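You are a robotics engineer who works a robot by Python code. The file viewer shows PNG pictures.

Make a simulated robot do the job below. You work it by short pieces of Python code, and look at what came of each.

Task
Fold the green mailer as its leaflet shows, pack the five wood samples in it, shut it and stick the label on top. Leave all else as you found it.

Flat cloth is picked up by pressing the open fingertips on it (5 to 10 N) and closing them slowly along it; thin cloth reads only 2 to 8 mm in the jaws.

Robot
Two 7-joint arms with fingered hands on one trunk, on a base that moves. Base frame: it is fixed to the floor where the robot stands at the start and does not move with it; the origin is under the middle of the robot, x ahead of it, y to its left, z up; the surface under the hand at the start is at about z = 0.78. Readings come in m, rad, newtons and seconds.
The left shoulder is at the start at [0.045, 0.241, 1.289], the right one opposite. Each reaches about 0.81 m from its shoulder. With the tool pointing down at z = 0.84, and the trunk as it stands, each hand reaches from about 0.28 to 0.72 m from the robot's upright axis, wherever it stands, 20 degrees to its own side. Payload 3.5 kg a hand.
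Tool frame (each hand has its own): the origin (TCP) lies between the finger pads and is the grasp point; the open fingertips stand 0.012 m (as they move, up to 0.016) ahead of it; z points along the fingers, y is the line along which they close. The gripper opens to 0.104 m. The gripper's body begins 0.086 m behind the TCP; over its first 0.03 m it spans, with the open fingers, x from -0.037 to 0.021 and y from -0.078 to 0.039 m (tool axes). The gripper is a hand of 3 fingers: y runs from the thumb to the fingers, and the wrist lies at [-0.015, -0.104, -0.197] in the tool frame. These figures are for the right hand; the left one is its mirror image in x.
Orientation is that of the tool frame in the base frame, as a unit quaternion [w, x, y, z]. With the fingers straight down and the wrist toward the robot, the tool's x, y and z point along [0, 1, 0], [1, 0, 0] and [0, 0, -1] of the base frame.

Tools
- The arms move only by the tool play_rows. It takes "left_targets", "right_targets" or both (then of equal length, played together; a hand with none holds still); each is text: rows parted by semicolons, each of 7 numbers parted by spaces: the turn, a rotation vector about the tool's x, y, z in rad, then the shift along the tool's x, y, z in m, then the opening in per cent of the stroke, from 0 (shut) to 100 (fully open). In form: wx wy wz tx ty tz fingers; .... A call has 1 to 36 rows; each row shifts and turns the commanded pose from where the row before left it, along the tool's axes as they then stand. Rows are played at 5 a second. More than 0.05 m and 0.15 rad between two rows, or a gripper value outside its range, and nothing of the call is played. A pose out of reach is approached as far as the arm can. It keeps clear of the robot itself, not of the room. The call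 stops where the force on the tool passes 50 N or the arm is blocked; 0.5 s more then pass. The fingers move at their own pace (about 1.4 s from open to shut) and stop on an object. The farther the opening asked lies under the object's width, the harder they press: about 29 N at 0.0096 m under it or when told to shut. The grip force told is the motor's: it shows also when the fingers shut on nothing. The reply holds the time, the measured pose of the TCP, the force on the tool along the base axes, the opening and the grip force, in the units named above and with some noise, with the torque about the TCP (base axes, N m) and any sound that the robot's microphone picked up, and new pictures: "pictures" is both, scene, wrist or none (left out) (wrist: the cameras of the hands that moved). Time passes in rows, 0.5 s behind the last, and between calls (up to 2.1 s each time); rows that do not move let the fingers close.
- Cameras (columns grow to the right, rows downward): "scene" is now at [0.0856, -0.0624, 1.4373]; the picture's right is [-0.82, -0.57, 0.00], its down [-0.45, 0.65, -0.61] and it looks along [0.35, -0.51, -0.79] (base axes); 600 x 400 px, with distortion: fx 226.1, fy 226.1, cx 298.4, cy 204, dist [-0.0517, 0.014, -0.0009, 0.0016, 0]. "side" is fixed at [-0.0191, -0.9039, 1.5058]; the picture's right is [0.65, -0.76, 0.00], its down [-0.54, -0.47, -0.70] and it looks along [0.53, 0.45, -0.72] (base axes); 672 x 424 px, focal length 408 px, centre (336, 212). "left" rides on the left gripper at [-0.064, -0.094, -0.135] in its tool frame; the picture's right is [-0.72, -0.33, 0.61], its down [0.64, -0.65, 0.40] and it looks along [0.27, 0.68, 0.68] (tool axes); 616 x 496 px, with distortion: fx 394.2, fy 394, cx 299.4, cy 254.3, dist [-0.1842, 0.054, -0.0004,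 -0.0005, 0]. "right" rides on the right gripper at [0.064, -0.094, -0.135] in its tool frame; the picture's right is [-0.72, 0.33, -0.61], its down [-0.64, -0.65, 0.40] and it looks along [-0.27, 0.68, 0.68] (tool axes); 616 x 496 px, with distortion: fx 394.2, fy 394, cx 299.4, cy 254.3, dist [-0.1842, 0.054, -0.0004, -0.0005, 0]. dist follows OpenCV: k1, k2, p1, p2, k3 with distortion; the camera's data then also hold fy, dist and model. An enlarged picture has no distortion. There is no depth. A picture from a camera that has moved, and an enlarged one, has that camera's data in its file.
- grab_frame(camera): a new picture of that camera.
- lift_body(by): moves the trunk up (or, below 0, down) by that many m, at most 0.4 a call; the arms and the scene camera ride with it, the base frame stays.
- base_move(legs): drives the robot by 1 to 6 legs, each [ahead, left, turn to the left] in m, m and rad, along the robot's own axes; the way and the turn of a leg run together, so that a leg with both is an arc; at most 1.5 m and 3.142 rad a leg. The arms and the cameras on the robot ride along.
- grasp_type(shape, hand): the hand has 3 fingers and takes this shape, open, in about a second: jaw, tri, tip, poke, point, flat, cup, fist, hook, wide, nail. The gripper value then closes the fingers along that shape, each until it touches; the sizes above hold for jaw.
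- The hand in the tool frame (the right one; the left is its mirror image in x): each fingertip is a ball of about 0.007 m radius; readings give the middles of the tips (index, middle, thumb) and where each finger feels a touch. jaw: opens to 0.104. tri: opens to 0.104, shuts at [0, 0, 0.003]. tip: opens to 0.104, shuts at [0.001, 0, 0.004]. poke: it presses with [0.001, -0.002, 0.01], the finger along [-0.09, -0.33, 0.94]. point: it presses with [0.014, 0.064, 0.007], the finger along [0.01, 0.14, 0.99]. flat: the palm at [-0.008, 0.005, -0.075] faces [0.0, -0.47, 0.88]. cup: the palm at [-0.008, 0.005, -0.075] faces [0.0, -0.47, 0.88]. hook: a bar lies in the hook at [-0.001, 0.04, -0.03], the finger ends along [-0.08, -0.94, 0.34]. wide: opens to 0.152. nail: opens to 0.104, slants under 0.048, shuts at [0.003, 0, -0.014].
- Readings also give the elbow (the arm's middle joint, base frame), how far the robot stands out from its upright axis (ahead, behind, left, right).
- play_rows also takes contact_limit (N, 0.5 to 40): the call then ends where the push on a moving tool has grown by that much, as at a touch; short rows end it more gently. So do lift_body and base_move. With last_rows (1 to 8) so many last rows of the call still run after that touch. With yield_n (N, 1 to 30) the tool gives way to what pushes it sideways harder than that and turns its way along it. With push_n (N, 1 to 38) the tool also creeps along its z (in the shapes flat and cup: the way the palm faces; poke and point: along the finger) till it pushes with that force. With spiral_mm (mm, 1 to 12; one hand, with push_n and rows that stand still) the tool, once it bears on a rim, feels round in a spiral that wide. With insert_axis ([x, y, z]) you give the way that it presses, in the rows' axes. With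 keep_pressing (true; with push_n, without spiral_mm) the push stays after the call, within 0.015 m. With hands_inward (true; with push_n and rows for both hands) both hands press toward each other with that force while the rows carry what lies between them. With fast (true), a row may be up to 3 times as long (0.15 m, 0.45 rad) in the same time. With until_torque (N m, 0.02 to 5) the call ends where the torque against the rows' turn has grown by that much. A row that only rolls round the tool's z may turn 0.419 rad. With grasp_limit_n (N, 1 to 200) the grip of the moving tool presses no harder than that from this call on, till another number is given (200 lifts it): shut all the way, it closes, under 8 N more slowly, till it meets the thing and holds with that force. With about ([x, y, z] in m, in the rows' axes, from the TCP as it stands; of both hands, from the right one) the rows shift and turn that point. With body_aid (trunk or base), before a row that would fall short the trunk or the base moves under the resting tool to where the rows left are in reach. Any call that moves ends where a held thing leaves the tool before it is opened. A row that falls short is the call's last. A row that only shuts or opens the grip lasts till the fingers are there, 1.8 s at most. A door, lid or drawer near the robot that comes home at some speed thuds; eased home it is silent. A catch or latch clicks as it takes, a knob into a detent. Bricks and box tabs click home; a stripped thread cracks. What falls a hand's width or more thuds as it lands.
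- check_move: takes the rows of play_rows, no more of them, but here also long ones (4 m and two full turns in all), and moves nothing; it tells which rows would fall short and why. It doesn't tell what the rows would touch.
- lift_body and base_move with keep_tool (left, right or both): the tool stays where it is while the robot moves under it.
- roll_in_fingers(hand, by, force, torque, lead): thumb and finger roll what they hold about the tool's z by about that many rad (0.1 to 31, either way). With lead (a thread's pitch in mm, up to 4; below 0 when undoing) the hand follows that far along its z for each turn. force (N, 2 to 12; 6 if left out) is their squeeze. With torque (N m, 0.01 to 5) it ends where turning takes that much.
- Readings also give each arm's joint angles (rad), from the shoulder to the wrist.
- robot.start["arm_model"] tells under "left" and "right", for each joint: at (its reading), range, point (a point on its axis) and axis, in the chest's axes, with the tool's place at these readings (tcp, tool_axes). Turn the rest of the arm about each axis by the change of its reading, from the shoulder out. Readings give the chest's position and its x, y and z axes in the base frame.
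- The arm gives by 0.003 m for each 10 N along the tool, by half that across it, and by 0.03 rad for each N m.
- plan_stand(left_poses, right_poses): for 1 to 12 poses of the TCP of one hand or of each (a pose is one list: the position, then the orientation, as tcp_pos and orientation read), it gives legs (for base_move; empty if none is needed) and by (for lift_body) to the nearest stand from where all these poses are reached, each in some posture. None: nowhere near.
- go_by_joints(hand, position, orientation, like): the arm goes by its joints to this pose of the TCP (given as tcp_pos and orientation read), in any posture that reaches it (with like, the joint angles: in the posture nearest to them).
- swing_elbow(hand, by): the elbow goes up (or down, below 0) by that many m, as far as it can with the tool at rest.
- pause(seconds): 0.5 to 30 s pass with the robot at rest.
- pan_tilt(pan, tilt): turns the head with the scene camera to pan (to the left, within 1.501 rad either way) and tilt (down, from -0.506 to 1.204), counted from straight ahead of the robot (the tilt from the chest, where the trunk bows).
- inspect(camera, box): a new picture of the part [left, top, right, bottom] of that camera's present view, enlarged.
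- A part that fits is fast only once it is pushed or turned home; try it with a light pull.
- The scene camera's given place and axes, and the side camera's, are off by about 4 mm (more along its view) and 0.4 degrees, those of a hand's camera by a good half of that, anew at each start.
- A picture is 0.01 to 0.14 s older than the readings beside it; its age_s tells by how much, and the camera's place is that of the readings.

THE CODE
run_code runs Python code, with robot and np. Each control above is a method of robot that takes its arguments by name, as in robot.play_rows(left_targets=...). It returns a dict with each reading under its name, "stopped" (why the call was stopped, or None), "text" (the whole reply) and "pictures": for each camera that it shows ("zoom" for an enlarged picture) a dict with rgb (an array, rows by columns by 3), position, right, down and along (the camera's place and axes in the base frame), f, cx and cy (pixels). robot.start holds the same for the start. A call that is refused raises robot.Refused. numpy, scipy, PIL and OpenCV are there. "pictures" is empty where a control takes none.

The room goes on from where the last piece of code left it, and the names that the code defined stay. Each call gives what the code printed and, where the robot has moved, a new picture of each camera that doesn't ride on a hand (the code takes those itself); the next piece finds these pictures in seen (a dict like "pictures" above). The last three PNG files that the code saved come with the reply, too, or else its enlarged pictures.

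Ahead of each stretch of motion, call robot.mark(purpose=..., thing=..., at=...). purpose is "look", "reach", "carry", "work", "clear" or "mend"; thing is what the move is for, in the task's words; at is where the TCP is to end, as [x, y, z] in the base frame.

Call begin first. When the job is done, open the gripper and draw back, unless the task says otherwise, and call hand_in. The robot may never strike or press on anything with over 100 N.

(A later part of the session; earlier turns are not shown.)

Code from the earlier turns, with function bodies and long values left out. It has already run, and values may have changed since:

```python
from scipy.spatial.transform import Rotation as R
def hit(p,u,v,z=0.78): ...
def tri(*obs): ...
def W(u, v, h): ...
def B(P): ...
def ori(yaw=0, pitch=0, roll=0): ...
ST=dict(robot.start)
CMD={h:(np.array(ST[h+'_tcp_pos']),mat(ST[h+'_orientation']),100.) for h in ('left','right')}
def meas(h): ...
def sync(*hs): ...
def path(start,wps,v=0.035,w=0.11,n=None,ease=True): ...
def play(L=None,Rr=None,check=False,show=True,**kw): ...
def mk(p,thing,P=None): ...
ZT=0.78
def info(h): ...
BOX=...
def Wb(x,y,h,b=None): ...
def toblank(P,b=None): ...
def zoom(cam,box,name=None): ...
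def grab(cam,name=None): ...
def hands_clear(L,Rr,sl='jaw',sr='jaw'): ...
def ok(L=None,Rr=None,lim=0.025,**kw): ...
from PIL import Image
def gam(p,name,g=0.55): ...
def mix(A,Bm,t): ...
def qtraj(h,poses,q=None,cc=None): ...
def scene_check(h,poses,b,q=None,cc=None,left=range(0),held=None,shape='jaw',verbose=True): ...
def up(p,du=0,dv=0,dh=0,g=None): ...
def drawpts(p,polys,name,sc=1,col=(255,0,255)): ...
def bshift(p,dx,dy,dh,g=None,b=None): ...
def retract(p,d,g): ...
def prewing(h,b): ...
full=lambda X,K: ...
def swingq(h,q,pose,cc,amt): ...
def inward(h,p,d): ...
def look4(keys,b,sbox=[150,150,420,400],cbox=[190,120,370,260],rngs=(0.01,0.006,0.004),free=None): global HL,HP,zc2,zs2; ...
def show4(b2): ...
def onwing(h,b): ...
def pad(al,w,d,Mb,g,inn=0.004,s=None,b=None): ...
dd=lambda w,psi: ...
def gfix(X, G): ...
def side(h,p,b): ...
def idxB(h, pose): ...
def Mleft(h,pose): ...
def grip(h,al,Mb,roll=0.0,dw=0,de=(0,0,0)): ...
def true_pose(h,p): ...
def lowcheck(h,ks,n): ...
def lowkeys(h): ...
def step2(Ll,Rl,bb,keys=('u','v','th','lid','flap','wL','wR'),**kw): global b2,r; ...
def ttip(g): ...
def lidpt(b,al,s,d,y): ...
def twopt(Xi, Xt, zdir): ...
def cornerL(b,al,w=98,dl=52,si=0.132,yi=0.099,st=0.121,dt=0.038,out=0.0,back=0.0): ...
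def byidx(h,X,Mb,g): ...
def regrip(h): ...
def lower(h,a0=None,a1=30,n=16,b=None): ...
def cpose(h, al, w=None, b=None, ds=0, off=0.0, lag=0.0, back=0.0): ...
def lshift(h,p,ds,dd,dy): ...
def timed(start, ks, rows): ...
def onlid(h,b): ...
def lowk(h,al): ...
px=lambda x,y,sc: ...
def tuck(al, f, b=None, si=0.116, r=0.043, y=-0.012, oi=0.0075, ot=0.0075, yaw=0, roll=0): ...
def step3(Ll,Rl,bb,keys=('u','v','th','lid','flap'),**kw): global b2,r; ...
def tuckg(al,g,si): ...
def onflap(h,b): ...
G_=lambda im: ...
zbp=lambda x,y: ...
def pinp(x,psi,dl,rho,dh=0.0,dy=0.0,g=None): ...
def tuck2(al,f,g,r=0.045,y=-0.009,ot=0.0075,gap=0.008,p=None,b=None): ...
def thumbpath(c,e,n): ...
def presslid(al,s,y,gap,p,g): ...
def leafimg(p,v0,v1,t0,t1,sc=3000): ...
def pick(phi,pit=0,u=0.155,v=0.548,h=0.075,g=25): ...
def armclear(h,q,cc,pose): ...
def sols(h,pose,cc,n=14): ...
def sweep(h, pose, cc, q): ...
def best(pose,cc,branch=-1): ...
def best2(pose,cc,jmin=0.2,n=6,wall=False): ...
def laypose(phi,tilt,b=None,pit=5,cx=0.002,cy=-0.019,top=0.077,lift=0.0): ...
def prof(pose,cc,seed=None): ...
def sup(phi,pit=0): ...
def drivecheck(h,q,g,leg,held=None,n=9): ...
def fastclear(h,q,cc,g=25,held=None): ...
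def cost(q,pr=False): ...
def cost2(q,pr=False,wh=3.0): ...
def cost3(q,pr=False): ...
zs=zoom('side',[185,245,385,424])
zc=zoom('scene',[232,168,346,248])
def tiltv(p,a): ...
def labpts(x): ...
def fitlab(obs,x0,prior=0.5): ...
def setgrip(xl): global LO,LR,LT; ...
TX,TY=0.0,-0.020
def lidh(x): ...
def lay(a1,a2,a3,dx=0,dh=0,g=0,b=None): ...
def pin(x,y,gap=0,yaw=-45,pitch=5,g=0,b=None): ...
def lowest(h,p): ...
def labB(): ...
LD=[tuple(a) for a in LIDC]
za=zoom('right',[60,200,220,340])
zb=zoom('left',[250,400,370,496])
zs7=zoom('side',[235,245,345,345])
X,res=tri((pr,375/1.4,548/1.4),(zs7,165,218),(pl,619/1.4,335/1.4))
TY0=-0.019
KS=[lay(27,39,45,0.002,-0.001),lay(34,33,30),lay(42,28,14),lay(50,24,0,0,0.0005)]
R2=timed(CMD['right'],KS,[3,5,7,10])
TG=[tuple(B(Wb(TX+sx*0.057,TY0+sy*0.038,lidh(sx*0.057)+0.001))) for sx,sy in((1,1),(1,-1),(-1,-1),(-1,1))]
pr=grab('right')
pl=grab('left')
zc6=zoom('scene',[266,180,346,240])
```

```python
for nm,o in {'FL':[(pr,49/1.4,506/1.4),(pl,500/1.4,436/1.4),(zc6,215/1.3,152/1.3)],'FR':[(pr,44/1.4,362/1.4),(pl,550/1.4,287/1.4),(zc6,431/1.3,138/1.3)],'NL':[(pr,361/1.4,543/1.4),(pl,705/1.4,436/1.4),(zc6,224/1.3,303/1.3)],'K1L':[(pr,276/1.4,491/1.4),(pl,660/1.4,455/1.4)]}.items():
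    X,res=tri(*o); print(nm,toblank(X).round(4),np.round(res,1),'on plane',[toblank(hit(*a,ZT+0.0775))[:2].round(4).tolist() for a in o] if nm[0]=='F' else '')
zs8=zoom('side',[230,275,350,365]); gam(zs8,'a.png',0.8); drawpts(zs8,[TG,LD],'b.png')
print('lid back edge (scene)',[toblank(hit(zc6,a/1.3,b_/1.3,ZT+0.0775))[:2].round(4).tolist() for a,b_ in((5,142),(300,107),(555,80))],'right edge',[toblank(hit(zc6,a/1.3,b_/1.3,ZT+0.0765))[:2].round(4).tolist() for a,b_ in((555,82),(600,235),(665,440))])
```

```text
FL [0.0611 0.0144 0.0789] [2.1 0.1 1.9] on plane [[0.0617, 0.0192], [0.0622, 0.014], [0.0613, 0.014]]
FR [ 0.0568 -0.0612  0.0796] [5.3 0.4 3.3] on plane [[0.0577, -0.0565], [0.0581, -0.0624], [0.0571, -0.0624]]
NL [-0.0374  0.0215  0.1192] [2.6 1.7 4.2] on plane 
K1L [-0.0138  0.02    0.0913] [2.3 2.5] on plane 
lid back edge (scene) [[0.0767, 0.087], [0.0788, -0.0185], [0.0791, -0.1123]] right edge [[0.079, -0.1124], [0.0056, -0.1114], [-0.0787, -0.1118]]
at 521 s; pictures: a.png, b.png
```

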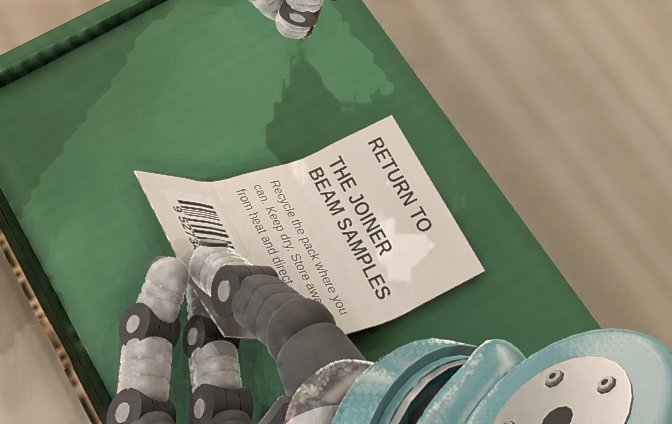

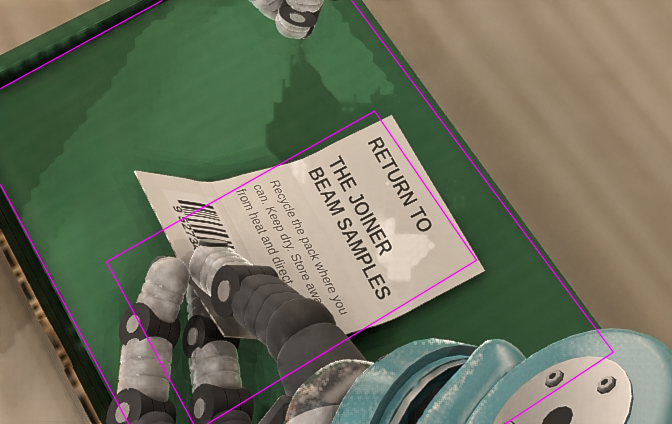

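```python
def yawabout(p,c,a,d=(0,0,0)):
    Rz=R.from_euler('z',a,degrees=True).as_matrix(); return (c+Rz@(p[0]-c)+(Wb(*d)-Wb(0,0,0)),Rz@p[1],p[2])
tg=yawabout(CMD['right'],Wb(0.002,-0.020,0.077),4.0,(-0.0015,0.001,0))
Rs_=path(CMD['right'],[tg],n=5); Lp=pin(0.040,-0.012,0.022,pitch=0); Ls_=path(CMD['left'],[Lp],n=5)
hands_clear(Ls_,Rs_)
if ok(Ls_,Rs_):
    mk('carry','label',tg[0]); r=play(Ls_,Rs_); print(np.round(ST['left_joint angles'],2)); info('left')
pr=grab('right'); drawpts(pr,[TG],'a.png',sc=1.4)
zs8=zoom('side',[230,275,350,365]); drawpts(zs8,[TG,LD],'b.png')
zc6=zoom('scene',[266,180,346,240]); drawpts(zc6,[TG],'c.png',sc=1.3)
pl=grab('left')
```

```text
hands (0.047, 'thumb', 'thumbtip', 4)
left sim err 0.000 leaf (0.168, 'fore', 0) wall (0.425, 'palm', 4) table (0.196, 'upper', 0) jlim (0.44, 2, 4) elbow [-0.36  0.27  0.27] q [ 1.13  0.04 -0.99  1.19  0.74 -1.14  0.13]
right sim err 0.000 leaf (0.343, 'tcp', 0) wall (0.105, 'upper', 0) table (0.135, 'cam', 0) jlim (0.44, 6, 4) elbow [-0.41 -0.31  0.28] q [ 1.16  0.47 -1.14  1.01 -1.1   1.57 -0.63]
5 rows: every row is in reach 
t 524.9 stopped: None
left B [-0.1266 -0.0341  0.1082] F [-0.5  0.6 -0.4] w 0.0 gf 22.2 elb [-0.36  0.27  0.26]
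right B [-0.1997 -0.0484  0.1127] F [-0.4  0.4  0. ] w 0.0001 gf 7.1 elb [-0.41 -0.31  0.28]
>> ['right_touch: [[0.0058, -0.0008, 0.0028], [-0.0082, -0.0013, 0.0041], [-0.0002, -0.0011, 0.004]]', "left joints allow a turn about the tool's z of: [0.698, -1.396]", "right joints allow a turn about the tool's z of: [0.524, -4.014]"]
[ 1.12  0.04 -0.99  1.2   0.73 -1.14  0.14]
tips [[-0.127, -0.0396, 0.1049], [-0.117, -0.0289, 0.1035], [-0.1268, -0.031, 0.1064]] tool [[-0.0039, 0.0038, 0.0033], [0.0107, 0.0026, 0.0047], [0.002, -0.0024, 0.0018]] T [ 0.02 -0.01 -0.03]
at 528 s; pictures: scene, side, a.png, b.png, c.png
```

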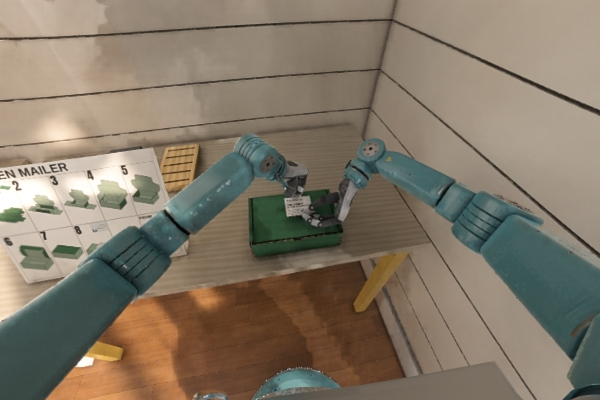

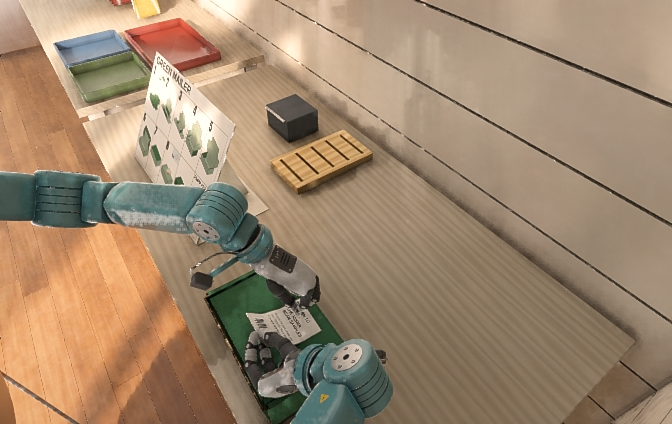

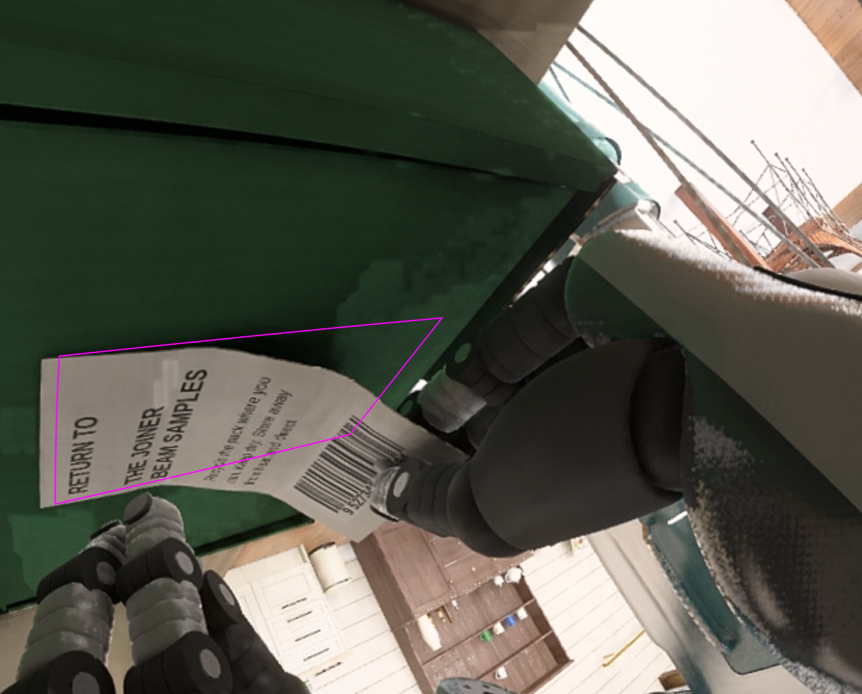

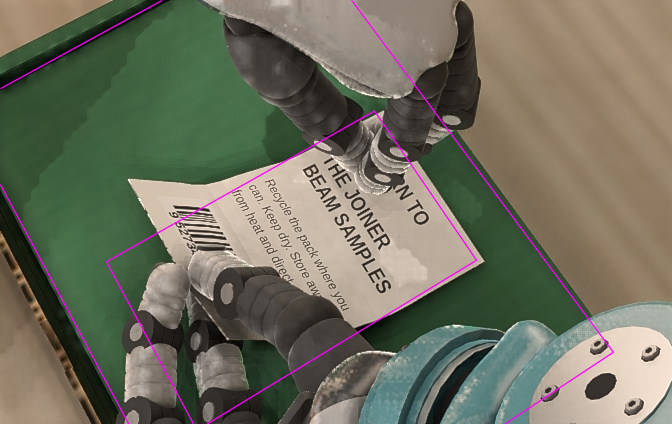

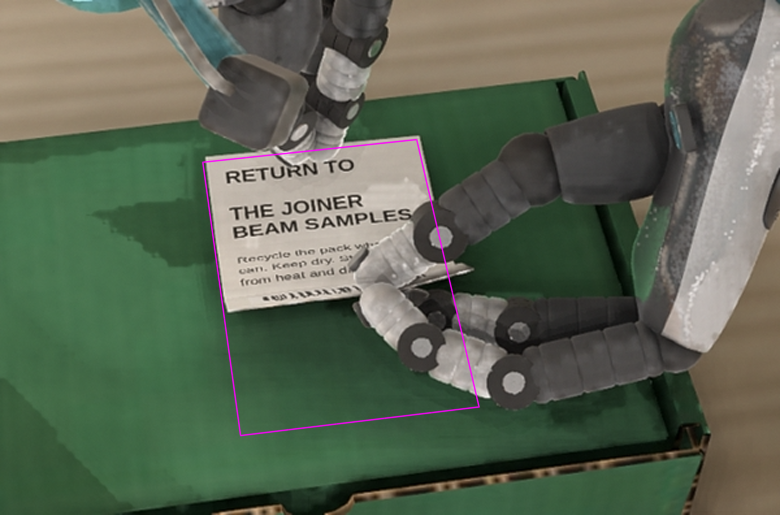

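```python
p0=CMD['left']; tgt=bshift(p0,0.002,-0.006,-0.004); Ls_=path(p0,[tgt],n=3)+[tgt]*9
mk('work','label',Wb(0.04,-0.019,0.088)); r=play(Ls_,push_n=6,keep_pressing=True); info('left'); print(toblank(meas('left')[0]).round(4))
pr=grab('right'); drawpts(pr,[TG],'a.png',sc=1.4)
zs8=zoom('side',[230,275,350,365]); drawpts(zs8,[TG,LD],'b.png')
zc6=zoom('scene',[266,180,346,240]); drawpts(zc6,[TG],'c.png',sc=1.3)
```

```text
t 531.6 stopped: None
left B [-0.1245 -0.0418  0.0886] F [0.8 0.3 5.3] w 0.0 gf 22.5 elb [-0.36  0.26  0.26]
right B [-0.2001 -0.0484  0.1131] F [ 0.2  0.3 -0.5] w 0.0001 gf 6.8 elb [-0.41 -0.31  0.28]
>> ['left_mean force: [0.23, 0.44, 3.02]', 'left_still pressing with: 6', 'right_mean force: [-0.14, -0.18, -0.05]', 'right_touch: [[0.0054, -0.0011, 0.0025], [-0.0072, -0.0002, 0.0037], [-0.0002, -0.0006, 0.0032]]', "left joints allow a turn about the tool's z of: [0.698, -1.396]"]
tips [[-0.1249, -0.0472, 0.0853], [-0.1148, -0.0366, 0.0839], [-0.1247, -0.0387, 0.0868]] tool [[-0.0039, 0.0038, 0.0033], [0.0107, 0.0026, 0.0047], [0.002, -0.0024, 0.0018]] T [-0.08 -0.03 -0.04]
[ 0.0379 -0.0219  0.0886]
at 534 s; pictures: scene, side, a.png, b.png, c.png
```

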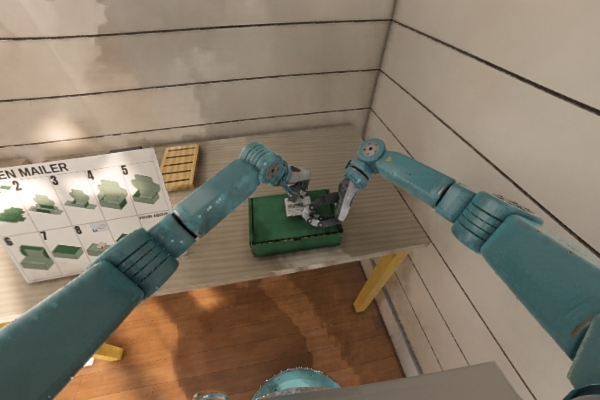

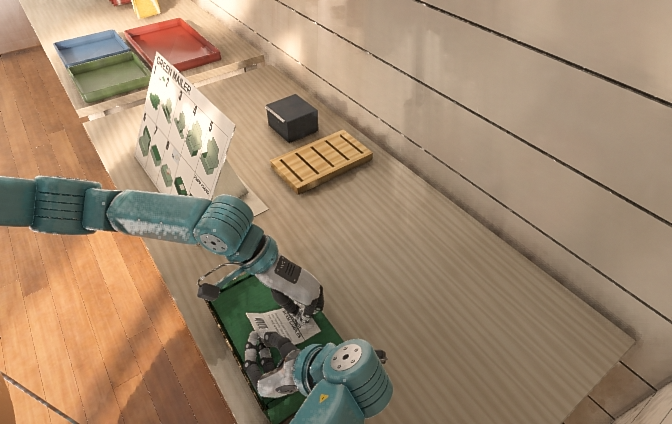

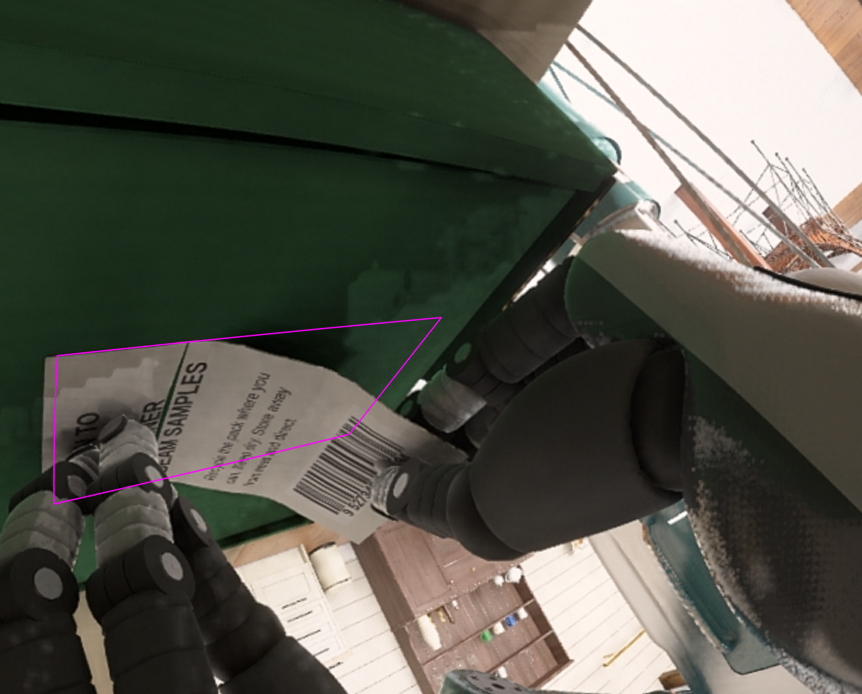

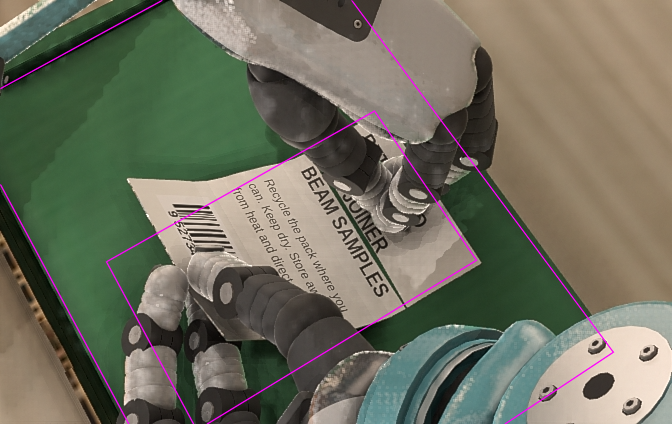

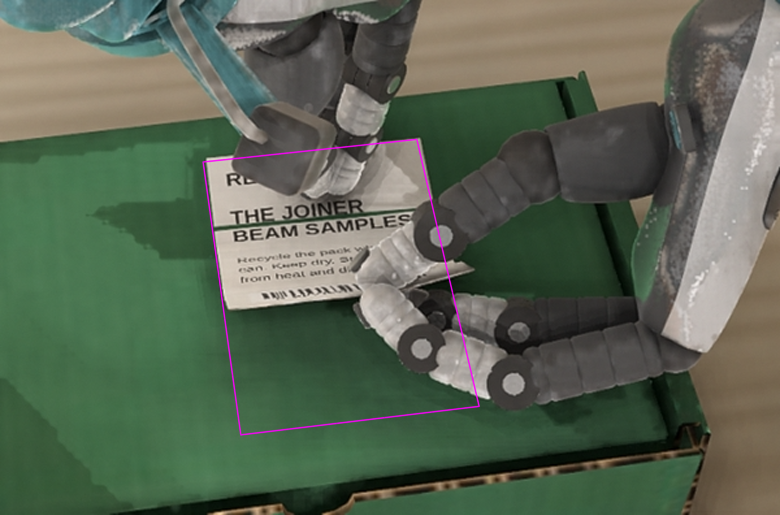

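```python
p0=CMD['right']; o_=(p0[0],p0[1],24)
K1=bshift(o_,-0.020,-0.006,0.013); K2=bshift(o_,-0.042,-0.03,0.045,30)
for fin in [(W(-0.21,-0.15,0.24),mix(p0[1],sup(45,5),0.8),45),(W(-0.19,-0.17,0.24),mix(p0[1],sup(35,5),0.85),45),(W(-0.22,-0.13,0.22),mix(p0[1],sup(35,5),0.8),45)]:
    Rs_=[o_,o_]+timed(o_,[K1,K2,fin],[3,6,14]); q,o=scene_check('right',Rs_,BOX); hands_clear([CMD['left']],Rs_); hands_clear([pin(-0.04,-0.02,pitch=0)],Rs_[-1:])
print([lowest('right',p)[0] for p in Rs_])
```

```text
{'leaf': (0.341, 'thumbtip', 0), 'box': (0.008, 'lid', 'index', 0), 'wall': (-0.025, 'fore', 15), 'rack': (0.444, 'thumbtip', 0), 'table': (0.083, 'index', 0), 'jl': (0.44, 6, 0), 'err': (-0.0001, 2), 'step': (-0.12, 8)} q [ 1.09  1.16 -0.99  2.04 -1.51  0.95 -0.16] elb [-0.54 -0.45  0.35]
 hands (0.029, 'thumb', 'thumbtip', 0)
 hands (0.075, 'index', 'middletip', 0)
  {'leaf': (0.341, 'thumbtip', 0), 'box': (0.008, 'lid', 'index', 0), 'wall': (-0.027, 'fore', 15), 'rack': (0.444, 'thumbtip', 0), 'table': (0.083, 'index', 0), 'jl': (0.44, 4, 15), 'err': (-0.0001, 2), 'step': (-0.18, 15)} q [ 1.11  1.18 -1.02  2.07 -1.71  0.89  0.08] elb [-0.55 -0.46  0.35]
 hands (0.029, 'thumb', 'thumbtip', 0)
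 hands (0.088, 'index', 'middletip', 0)
  {'leaf': (0.341, 'thumbtip', 0), 'box': (0.008, 'lid', 'index', 0), 'wall': (-0.022, 'fore', 15), 'rack': (0.444, 'thumbtip', 0), 'table': (0.083, 'index', 0), 'jl': (0.33, 4, 15), 'err': (-0.0001, 2), 'step': (-0.19, 15)} q [ 1.08  1.14 -1.07  2.18 -1.82  0.88  0.22] elb [-0.54 -0.45  0.34]
 hands (0.029, 'thumb', 'thumbtip', 0)
 hands (0.052, 'index', 'middletip', 0)
[0.006, 0.006, 0.008, 0.0129, 0.019, 0.0284, 0.0421, 0.0534, 0.0609, 0.0687, 0.0766, 0.0843, 0.091, 0.096, 0.0989, 0.099]
at 534 s; pictures: none, as the robot has not moved
```

```python
K1=bshift(o_,-0.017,-0.010,0.013); K2=bshift(o_,-0.018,-0.05,0.04,30)
for fin in [(W(-0.10,-0.17,0.21),mix(p0[1],sup(45,5),0.5),45),(W(-0.12,-0.15,0.20),mix(p0[1],sup(45,5),0.35),45),(W(-0.08,-0.18,0.20),mix(p0[1],sup(35,5),0.6),45)]:
    Rs_=[o_,o_]+timed(o_,[K1,K2,fin],[3,6,13]); q,o=scene_check('right',Rs_,BOX); hands_clear([CMD['left']],Rs_); hands_clear([pin(-0.04,-0.02,pitch=0),pin(0,-0.04,pitch=0)],Rs_[-1:])
    Q,E=qtraj('right',Rs_); print(E[:,1].round(3))
```

```text
{'leaf': (0.341, 'thumbtip', 0), 'box': (0.008, 'lid', 'index', 0), 'wall': (0.057, 'fore', 9), 'rack': (0.444, 'thumbtip', 0), 'table': (0.083, 'index', 0), 'jl': (0.39, 6, 7), 'err': (-0.0001, 2), 'step': (-0.08, 11)} q [ 1.32  0.69 -1.04  1.07 -1.24  1.41 -0.68] elb [-0.43 -0.37  0.34]
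 hands (0.029, 'thumb', 'thumbtip', 0)
 hands (0.069, 'index', 'middletip', 1)
[-0.311 -0.311 -0.316 -0.326 -0.335 -0.343 -0.352 -0.358 -0.369 -0.373
 -0.371 -0.365 -0.36  -0.36  -0.368]
  {'leaf': (0.341, 'thumbtip', 0), 'box': (0.008, 'lid', 'index', 0), 'wall': (0.063, 'fore', 9), 'rack': (0.444, 'thumbtip', 0), 'table': (0.083, 'index', 0), 'jl': (0.39, 6, 7), 'err': (-0.0001, 2), 'step': (-0.08, 11)} q [ 1.32  0.63 -1.06  1.   -1.18  1.53 -0.68] elb [-0.42 -0.35  0.34]
 hands (0.029, 'thumb', 'thumbtip', 0)
 hands (0.042, 'index', 'middletip', 1)
[-0.311 -0.311 -0.316 -0.326 -0.335 -0.343 -0.352 -0.358 -0.366 -0.367
 -0.363 -0.357 -0.351 -0.349 -0.354]
  {'leaf': (0.341, 'thumbtip', 0), 'box': (0.008, 'lid', 'index', 0), 'wall': (0.051, 'fore', 14), 'rack': (0.444, 'thumbtip', 0), 'table': (0.083, 'index', 0), 'jl': (0.39, 6, 7), 'err': (-0.0001, 2), 'step': (-0.11, 14)} q [ 1.28  0.74 -1.05  1.19 -1.33  1.22 -0.55] elb [-0.44 -0.38  0.33]
 hands (0.029, 'thumb', 'thumbtip', 0)
 hands (0.086, 'index', 'middletip', 1)
[-0.311 -0.311 -0.316 -0.326 -0.335 -0.343 -0.352 -0.358 -0.373 -0.378
 -0.377 -0.373 -0.369 -0.37  -0.379]
at 534 s; pictures: none, as the robot has not moved
```

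```python
fin=(W(-0.095,-0.175,0.21),mix(p0[1],sup(45,5),0.5),45)
Rs_=[o_,o_]+timed(o_,[K1,K2,fin],[3,6,13])
if ok(Rr=Rs_):
    mk('clear','label',fin[0]); r=play(Rr=Rs_); info('left')
zs8=zoom('side',[215,275,350,380]); drawpts(zs8,[TG,LD],'b.png')
zc6=zoom('scene',[256,180,346,250]); drawpts(zc6,[TG],'c.png',sc=1.3)
pl=grab('left'); drawpts(pl,[TG],'a.png',sc=1.4)
```

```text
right sim err 0.000 leaf (0.345, 'tcp', 0) wall (0.054, 'upper', 9) table (0.135, 'cam', 0) jlim (0.39, 6, 7) elbow [-0.42 -0.36  0.34] q [ 1.33  0.67 -1.04  1.02 -1.24  1.43 -0.7 ]
15 rows: every row is in reach 
t 542.1 stopped: None
left B [-0.1236 -0.0415  0.0888] F [-0.9 -0.7  6.7] w 0.0 gf 22.4 elb [-0.36  0.26  0.26]
right B [-0.0944 -0.1762  0.2082] F [ 1.1  0.2 -0.3] w 0.0464 gf 0.0 elb [-0.42 -0.36  0.34]
>> ['left_still pressing with: 6', "right joints allow a turn about the tool's z of: [0.349, -3.491]"]
tips [[-0.1239, -0.047, 0.0855], [-0.1139, -0.0363, 0.0841], [-0.1237, -0.0384, 0.087]] tool [[-0.0039, 0.0038, 0.0033], [0.0107, 0.0026, 0.0047], [0.002, -0.0024, 0.0018]] T [-0.05 -0.   -0.03]
at 545 s; pictures: scene, side, b.png, c.png, a.png
```

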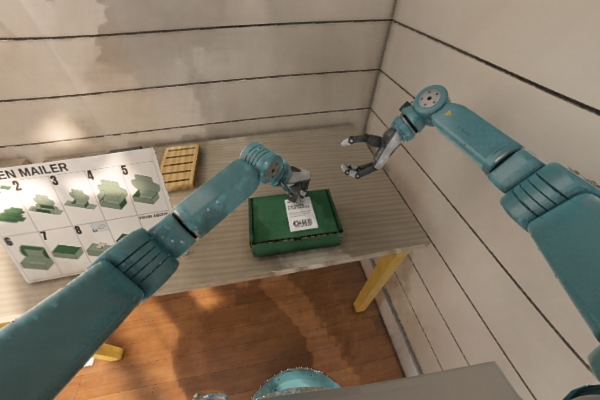

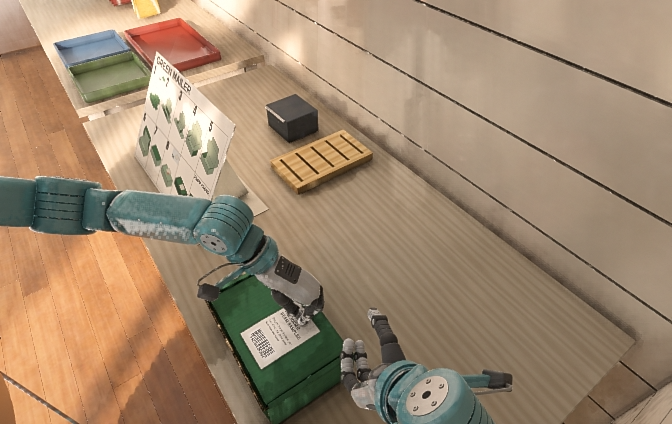

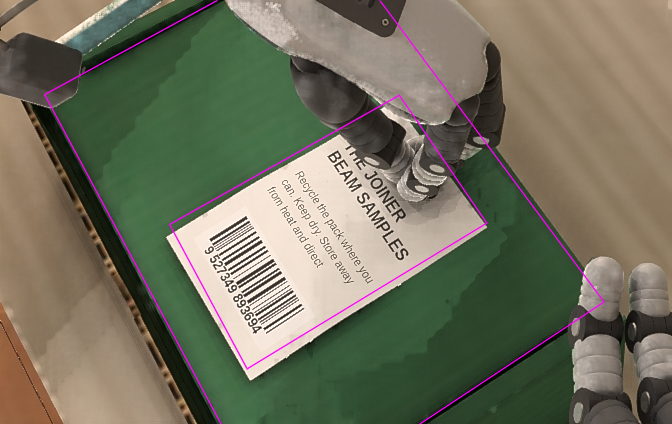

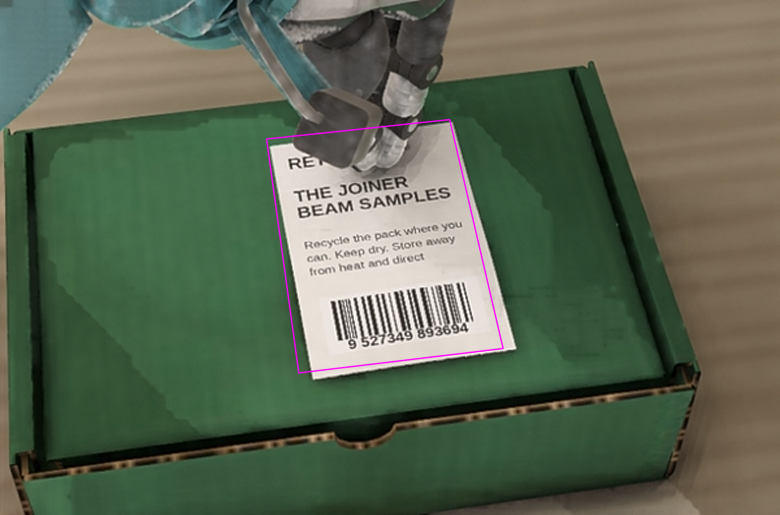

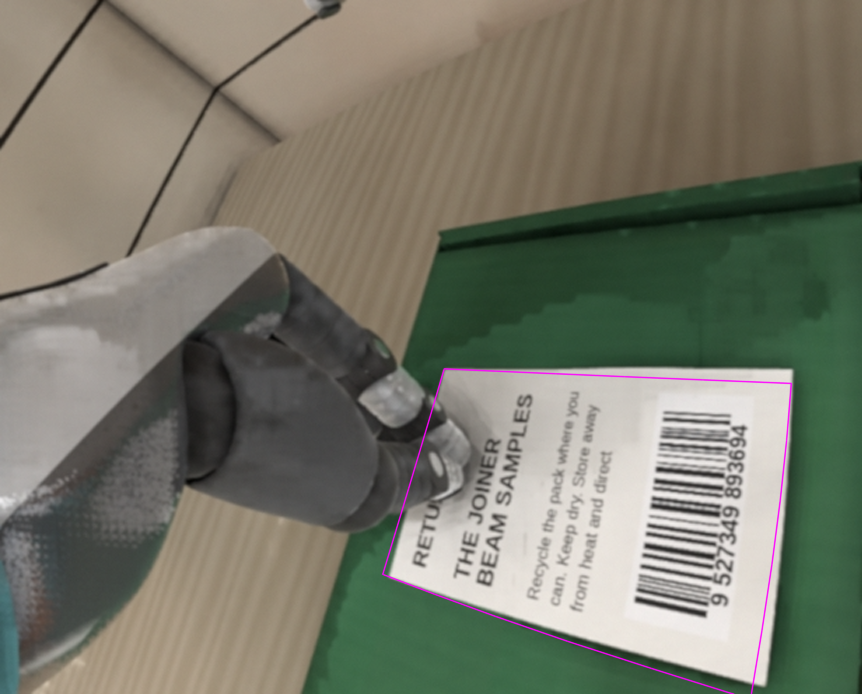

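```python
sync('left'); p0=CMD['left']
mk('work','label',p0[0]); r=play([p0]*4,push_n=10); print(toblank(meas('left')[0]).round(4))
pics=[]
for x in(-0.002,-0.041):
    p0=CMD['left']; s=toblank(p0[0]); M=pin(0,0,pitch=0)[1]
    k1=(Wb(s[0]-0.004,s[1],s[2]+0.010),M,0); k2=(Wb(x+0.004,-0.0235,s[2]+0.010),M,0); k3=(Wb(x-0.002,-0.0235,s[2]+0.0025),M,0)
    Ls_=timed(p0,[k1,k2,k3],[2,4,6])
    if not ok(Ls_): break
    mk('work','label',Wb(x-0.002,-0.0235,s[2])); r=play(Ls_,show=False)
    if r['stopped']: print(r['stopped']); break
    r=play([CMD['left']]*9,push_n=10); print(toblank(meas('left')[0]).round(4))
    pics.append(zoom('side',[215,275,350,380]))
zs8=pics[-1]; drawpts(zs8,[TG,LD],'b.png'); drawpts(pics[0],[TG,LD],'a.png')
pl=grab('left'); drawpts(pl,[TG],'c.png',sc=1.4)
```

```text
t 546.2 stopped: None
left B [-0.1235 -0.0415  0.0887] F [-1.4 -0.6  9.3] w 0.0 gf 21.9 elb [-0.36  0.26  0.26]
right B [-0.0946 -0.176   0.2085] F [-0.2 -0.7  0.1] w 0.0464 gf 0.1 elb [-0.42 -0.36  0.34]
>> ['left_mean force: [-0.66, -0.32, 8.17]', 'right_mean force: [0.08, -0.1, -0.24]', "left joints allow a turn about the tool's z of: [0.698, -1.396]"]
[ 0.039  -0.0216  0.0887]
left sim err 0.000 leaf (0.194, 'fore', 0) wall (0.415, 'palm', 2) table (0.184, 'upper', 5) jlim (0.41, 2, 0) elbow [-0.37  0.28  0.24] q [ 1.03  0.07 -1.03  1.36  0.64 -1.18  0.25]
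6 rows: every row is in reach 
>> ["left joints allow a turn about the tool's z of: [1.047, -1.571]"]
t 551.3 stopped: None
left B [-0.1675 -0.0405  0.0868] F [-1.6 -0.3 11.2] w 0.0 gf 22.2 elb [-0.38  0.28  0.24]
right B [-0.0948 -0.1759  0.2087] F [ 0.4  0.7 -0.7] w 0.0464 gf 0.1 elb [-0.42 -0.36  0.34]
>> ['left_mean force: [0.16, -0.19, 8.72]', 'right_mean force: [-0.09, 0.1, 0.01]', "left joints allow a turn about the tool's z of: [1.047, -1.571]"]
[-0.0051 -0.0228  0.0868]
left sim err 0.000 leaf (0.203, 'fore', 0) wall (0.416, 'palm', 0) table (0.173, 'upper', 5) jlim (0.47, 2, 0) elbow [-0.39  0.29  0.23] q [ 0.96  0.11 -1.05  1.55  0.57 -1.25  0.34]
6 rows: every row is in reach 
>> ["left joints allow a turn about the tool's z of: [1.396, -1.396]"]
t 557.2 stopped: None
left B [-0.2031 -0.0398  0.085 ] F [-1.2 -0.8 10.6] w 0.0 gf 22.3 elb [-0.39  0.29  0.22]
right B [-0.0945 -0.1761  0.2084] F [-0.5  0.6 -0.2] w 0.0464 gf 0.0 elb [-0.42 -0.36  0.34]
>> ['left_mean force: [-0.49, -0.72, 9.08]', 'right_mean force: [0.08, -0.02, -0.04]', "left joints allow a turn about the tool's z of: [1.396, -1.396]"]
[-0.0407 -0.0238  0.085 ]
at 557 s; pictures: scene, side, b.png, a.png, c.png
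```

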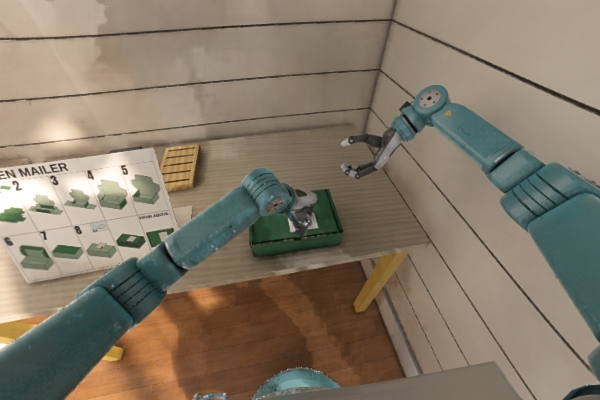

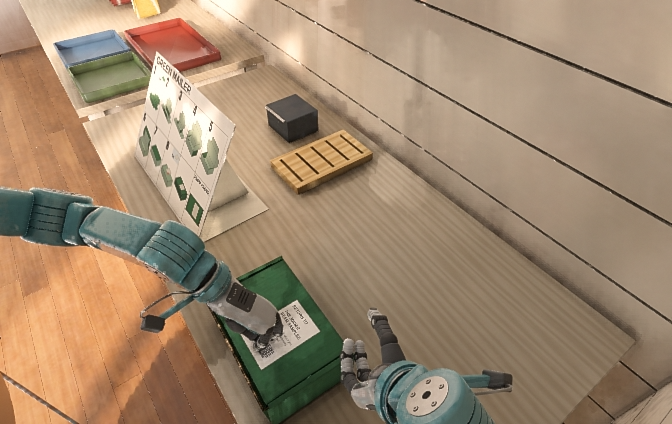

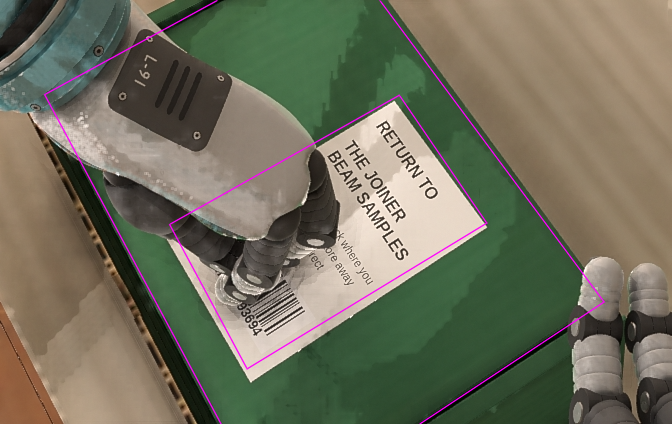

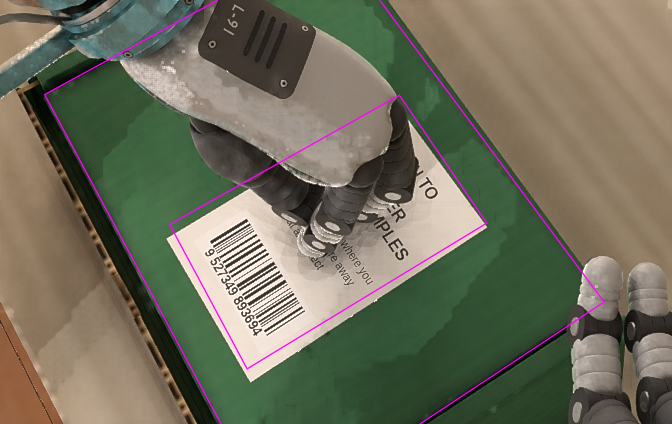

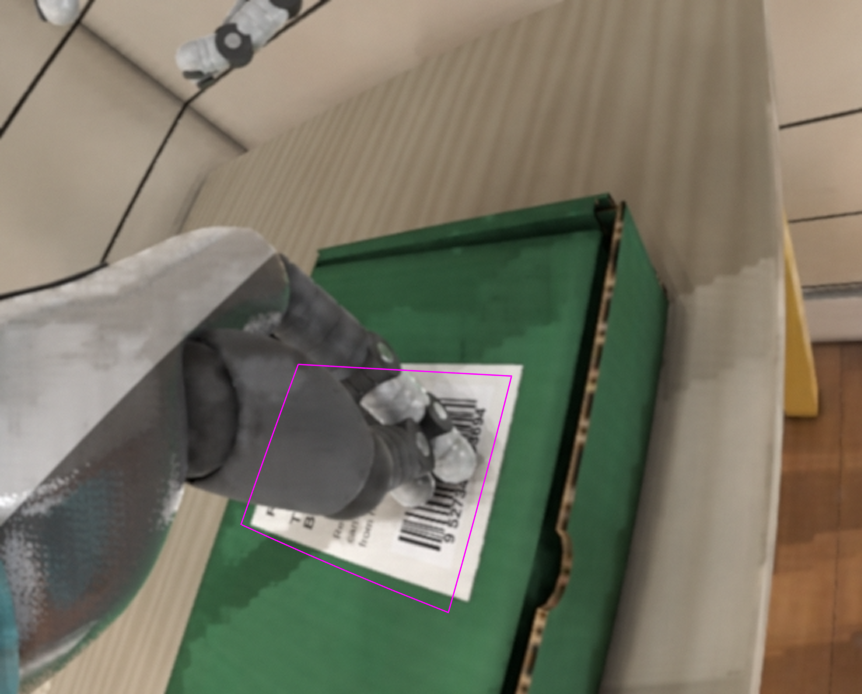

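```python
sync('left'); p0=CMD['left']
fin=(W(-0.27,0.15,0.21),ori(-40,30,0),70)
Ls_=path(p0,[up(p0,-0.003,0.005,0.04,10),fin],v=0.035)
q,o=scene_check('left',Ls_,BOX); print([lowest('left',p)[0] for p in Ls_])
if ok(Ls_):
    mk('clear','label',fin[0]); r=play(Ls_)
zs9=zoom('side',[185,245,385,424]); gam(zs9,'a.png',0.8)
zc9=zoom('scene',[236,180,356,260]); gam(zc9,'b.png',0.8)
pl=grab('left'); gam(pl,'c.png',0.8)
```

```text
{'leaf': (0.21, 'fore', 0), 'box': (0.004, 'lid', 'middletip', 0), 'wall': (0.419, 'index', 0), 'rack': (0.407, 'middletip', 10), 'table': (0.08, 'middletip', 0), 'jl': (0.03, 4, 9), 'err': (-0.0081, 10), 'step': (-0.16, 8)} q [ 0.49  0.93 -0.64  2.48  0.46 -0.89  0.61] elb [-0.52  0.52  0.24]
[0.0031, 0.0226, 0.0441, 0.0607, 0.0753, 0.0875, 0.0976, 0.1061, 0.1153, 0.1261, 0.1307]
left sim err 0.008 leaf (0.207, 'upper', 2) wall (0.418, 'palm', 0) table (0.173, 'upper', 0) jlim (0.03, 4, 9) elbow [-0.52  0.52  0.24] q [ 0.49  0.93 -0.64  2.48  0.46 -0.89  0.61]
11 rows: every row is in reach NOT GOOD
at 557 s; pictures: scene, side, a.png, b.png, c.png
```

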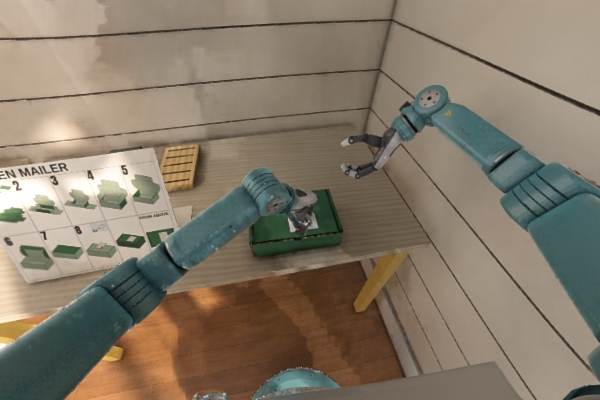

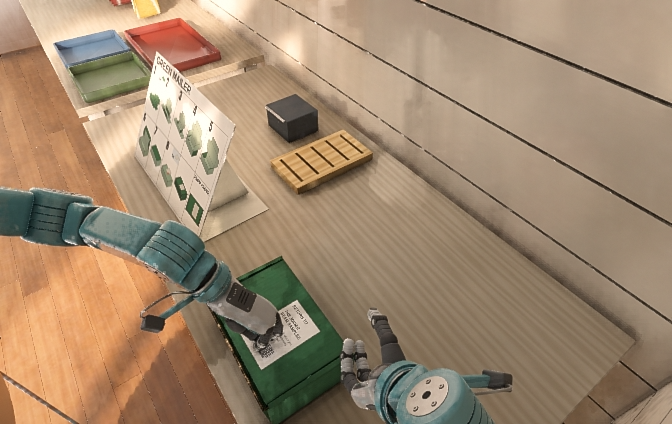

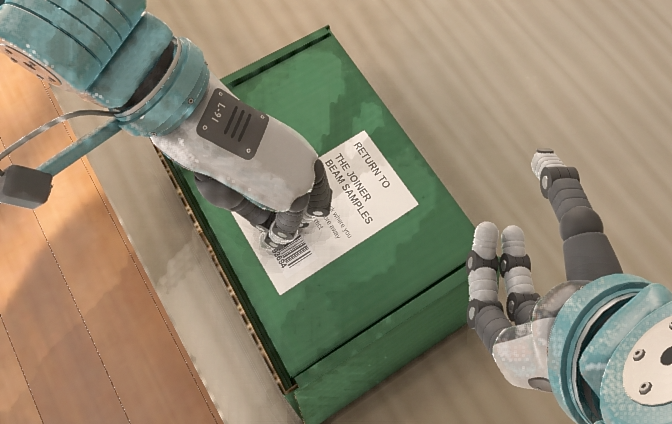

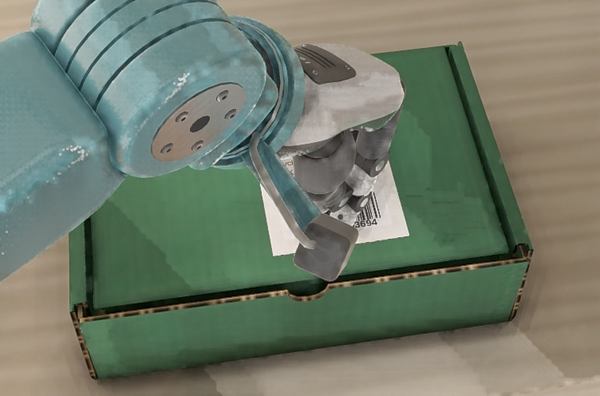

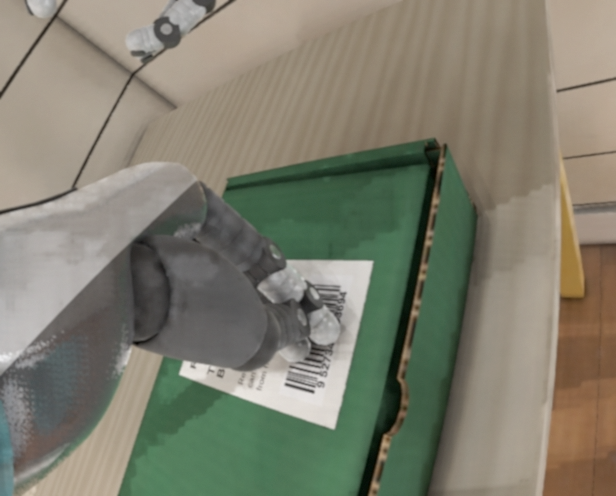

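```python
fin=(W(-0.205,0.135,0.215),ori(-42,18,0),70)
Ls_=path(p0,[up(p0,-0.001,0.005,0.04,10),fin],v=0.035)
q,o=scene_check('left',Ls_,BOX); print([lowest('left',p)[0] for p in Ls_])
if ok(Ls_):
    mk('clear','label',fin[0]); r=play(Ls_)
zs9=zoom('side',[185,245,385,424]); gam(zs9,'a.png',0.8)
zc9=zoom('scene',[236,180,356,260]); gam(zc9,'b.png',0.8)
pl=grab('left'); gam(pl,'c.png',0.8)
```

```text
{'leaf': (0.186, 'thumbtip', 9), 'box': (0.004, 'lid', 'middletip', 0), 'wall': (0.419, 'index', 0), 'rack': (0.365, 'middletip', 9), 'table': (0.08, 'middletip', 0), 'jl': (0.31, 4, 9), 'err': (-0.0001, 0), 'step': (-0.12, 7)} q [ 0.8   0.69 -0.66  2.21  0.76 -1.2   0.37] elb [-0.44  0.47  0.24]
[0.0033, 0.0232, 0.0464, 0.0661, 0.0838, 0.0983, 0.1087, 0.1148, 0.1215, 0.1247]
left sim err 0.000 leaf (0.193, 'tcp', 9) wall (0.418, 'palm', 0) table (0.173, 'upper', 0) jlim (0.31, 4, 9) elbow [-0.44  0.47  0.24] q [ 0.8   0.69 -0.66  2.21  0.76 -1.2   0.37]
10 rows: every row is in reach 
t 559.9 stopped: None
left B [-0.2044  0.1346  0.2105] F [ 0.1 -0.2 -0.5] w 0.0554 gf 0.0 elb [-0.44  0.46  0.23]
right B [-0.0939 -0.1761  0.2081] F [-0.2  0.5  0.4] w 0.0464 gf 0.1 elb [-0.42 -0.36  0.34]
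>> ["left joints allow a turn about the tool's z of: [3.665, -1.047]"]
at 560 s; pictures: scene, side, a.png, b.png, c.png
```

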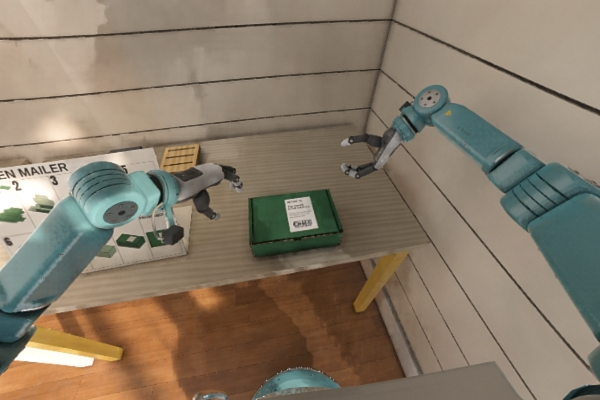

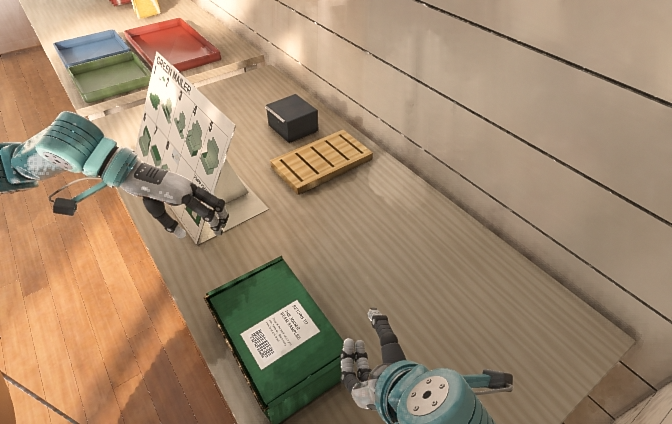

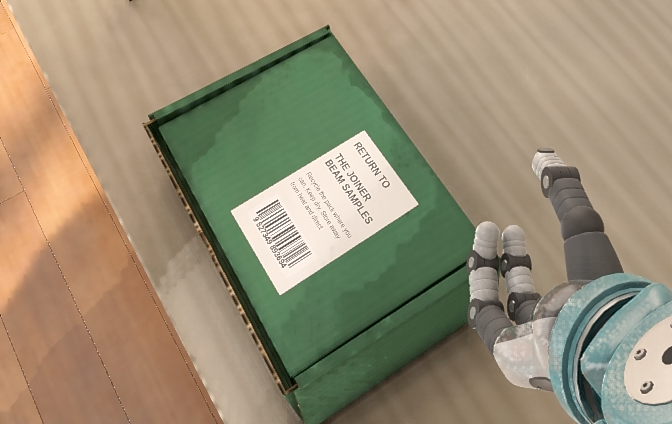

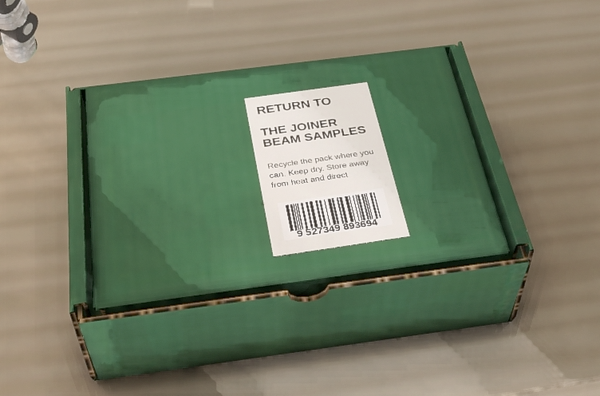

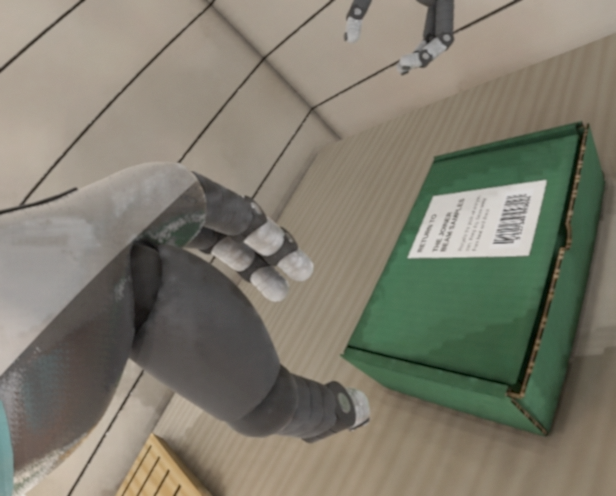

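```python
C=[]
for a,b_ in [((364,130),(245,98)),((418,205),(367,83)),((280,295),(410,236)),((231,211),(273,256))]:
    X,res=tri((zs9,*a),(zc9,*b_)); C.append(toblank(X)); print(toblank(X).round(4),np.round(res,1))
C=np.array(C); d=(C[0]+C[1]-C[2]-C[3])/2; print('centre',C.mean(0).round(4),'yaw',np.degrees(np.arctan2(d[1],d[0])).round(1))
print('clear of box: right',lowest('right',meas('right')+(45,)),'left',lowest('left',meas('left')+(70,)), ST['left_grip_width'])
ze=zoom('side',[232,292,328,376]); gam(ze,'a.png',0.7)
s0=robot.start['pictures']['side']['rgb']; s1=grab('side')['rgb']
Image.fromarray(np.vstack([s0,s1])).save('b.png')
zl2=zoom('left',[390,160,570,280]); gam(zl2,'c.png',0.8)
```

```text
[0.0535 0.0176 0.0776] [0.3 0.4]
[ 0.0559 -0.0584  0.0764] [0.2 0.2]
[-0.058  -0.0622  0.0735] [0.  0.2]
[-0.0603  0.0142  0.0734] [0.2 0.2]
centre [-0.0022 -0.0222  0.0752] yaw 1.8
clear of box: right (0.0977, 'indextip') left (0.121, 'thumbtip') 0.0554
at 560 s; pictures: a.png, b.png, c.png
```

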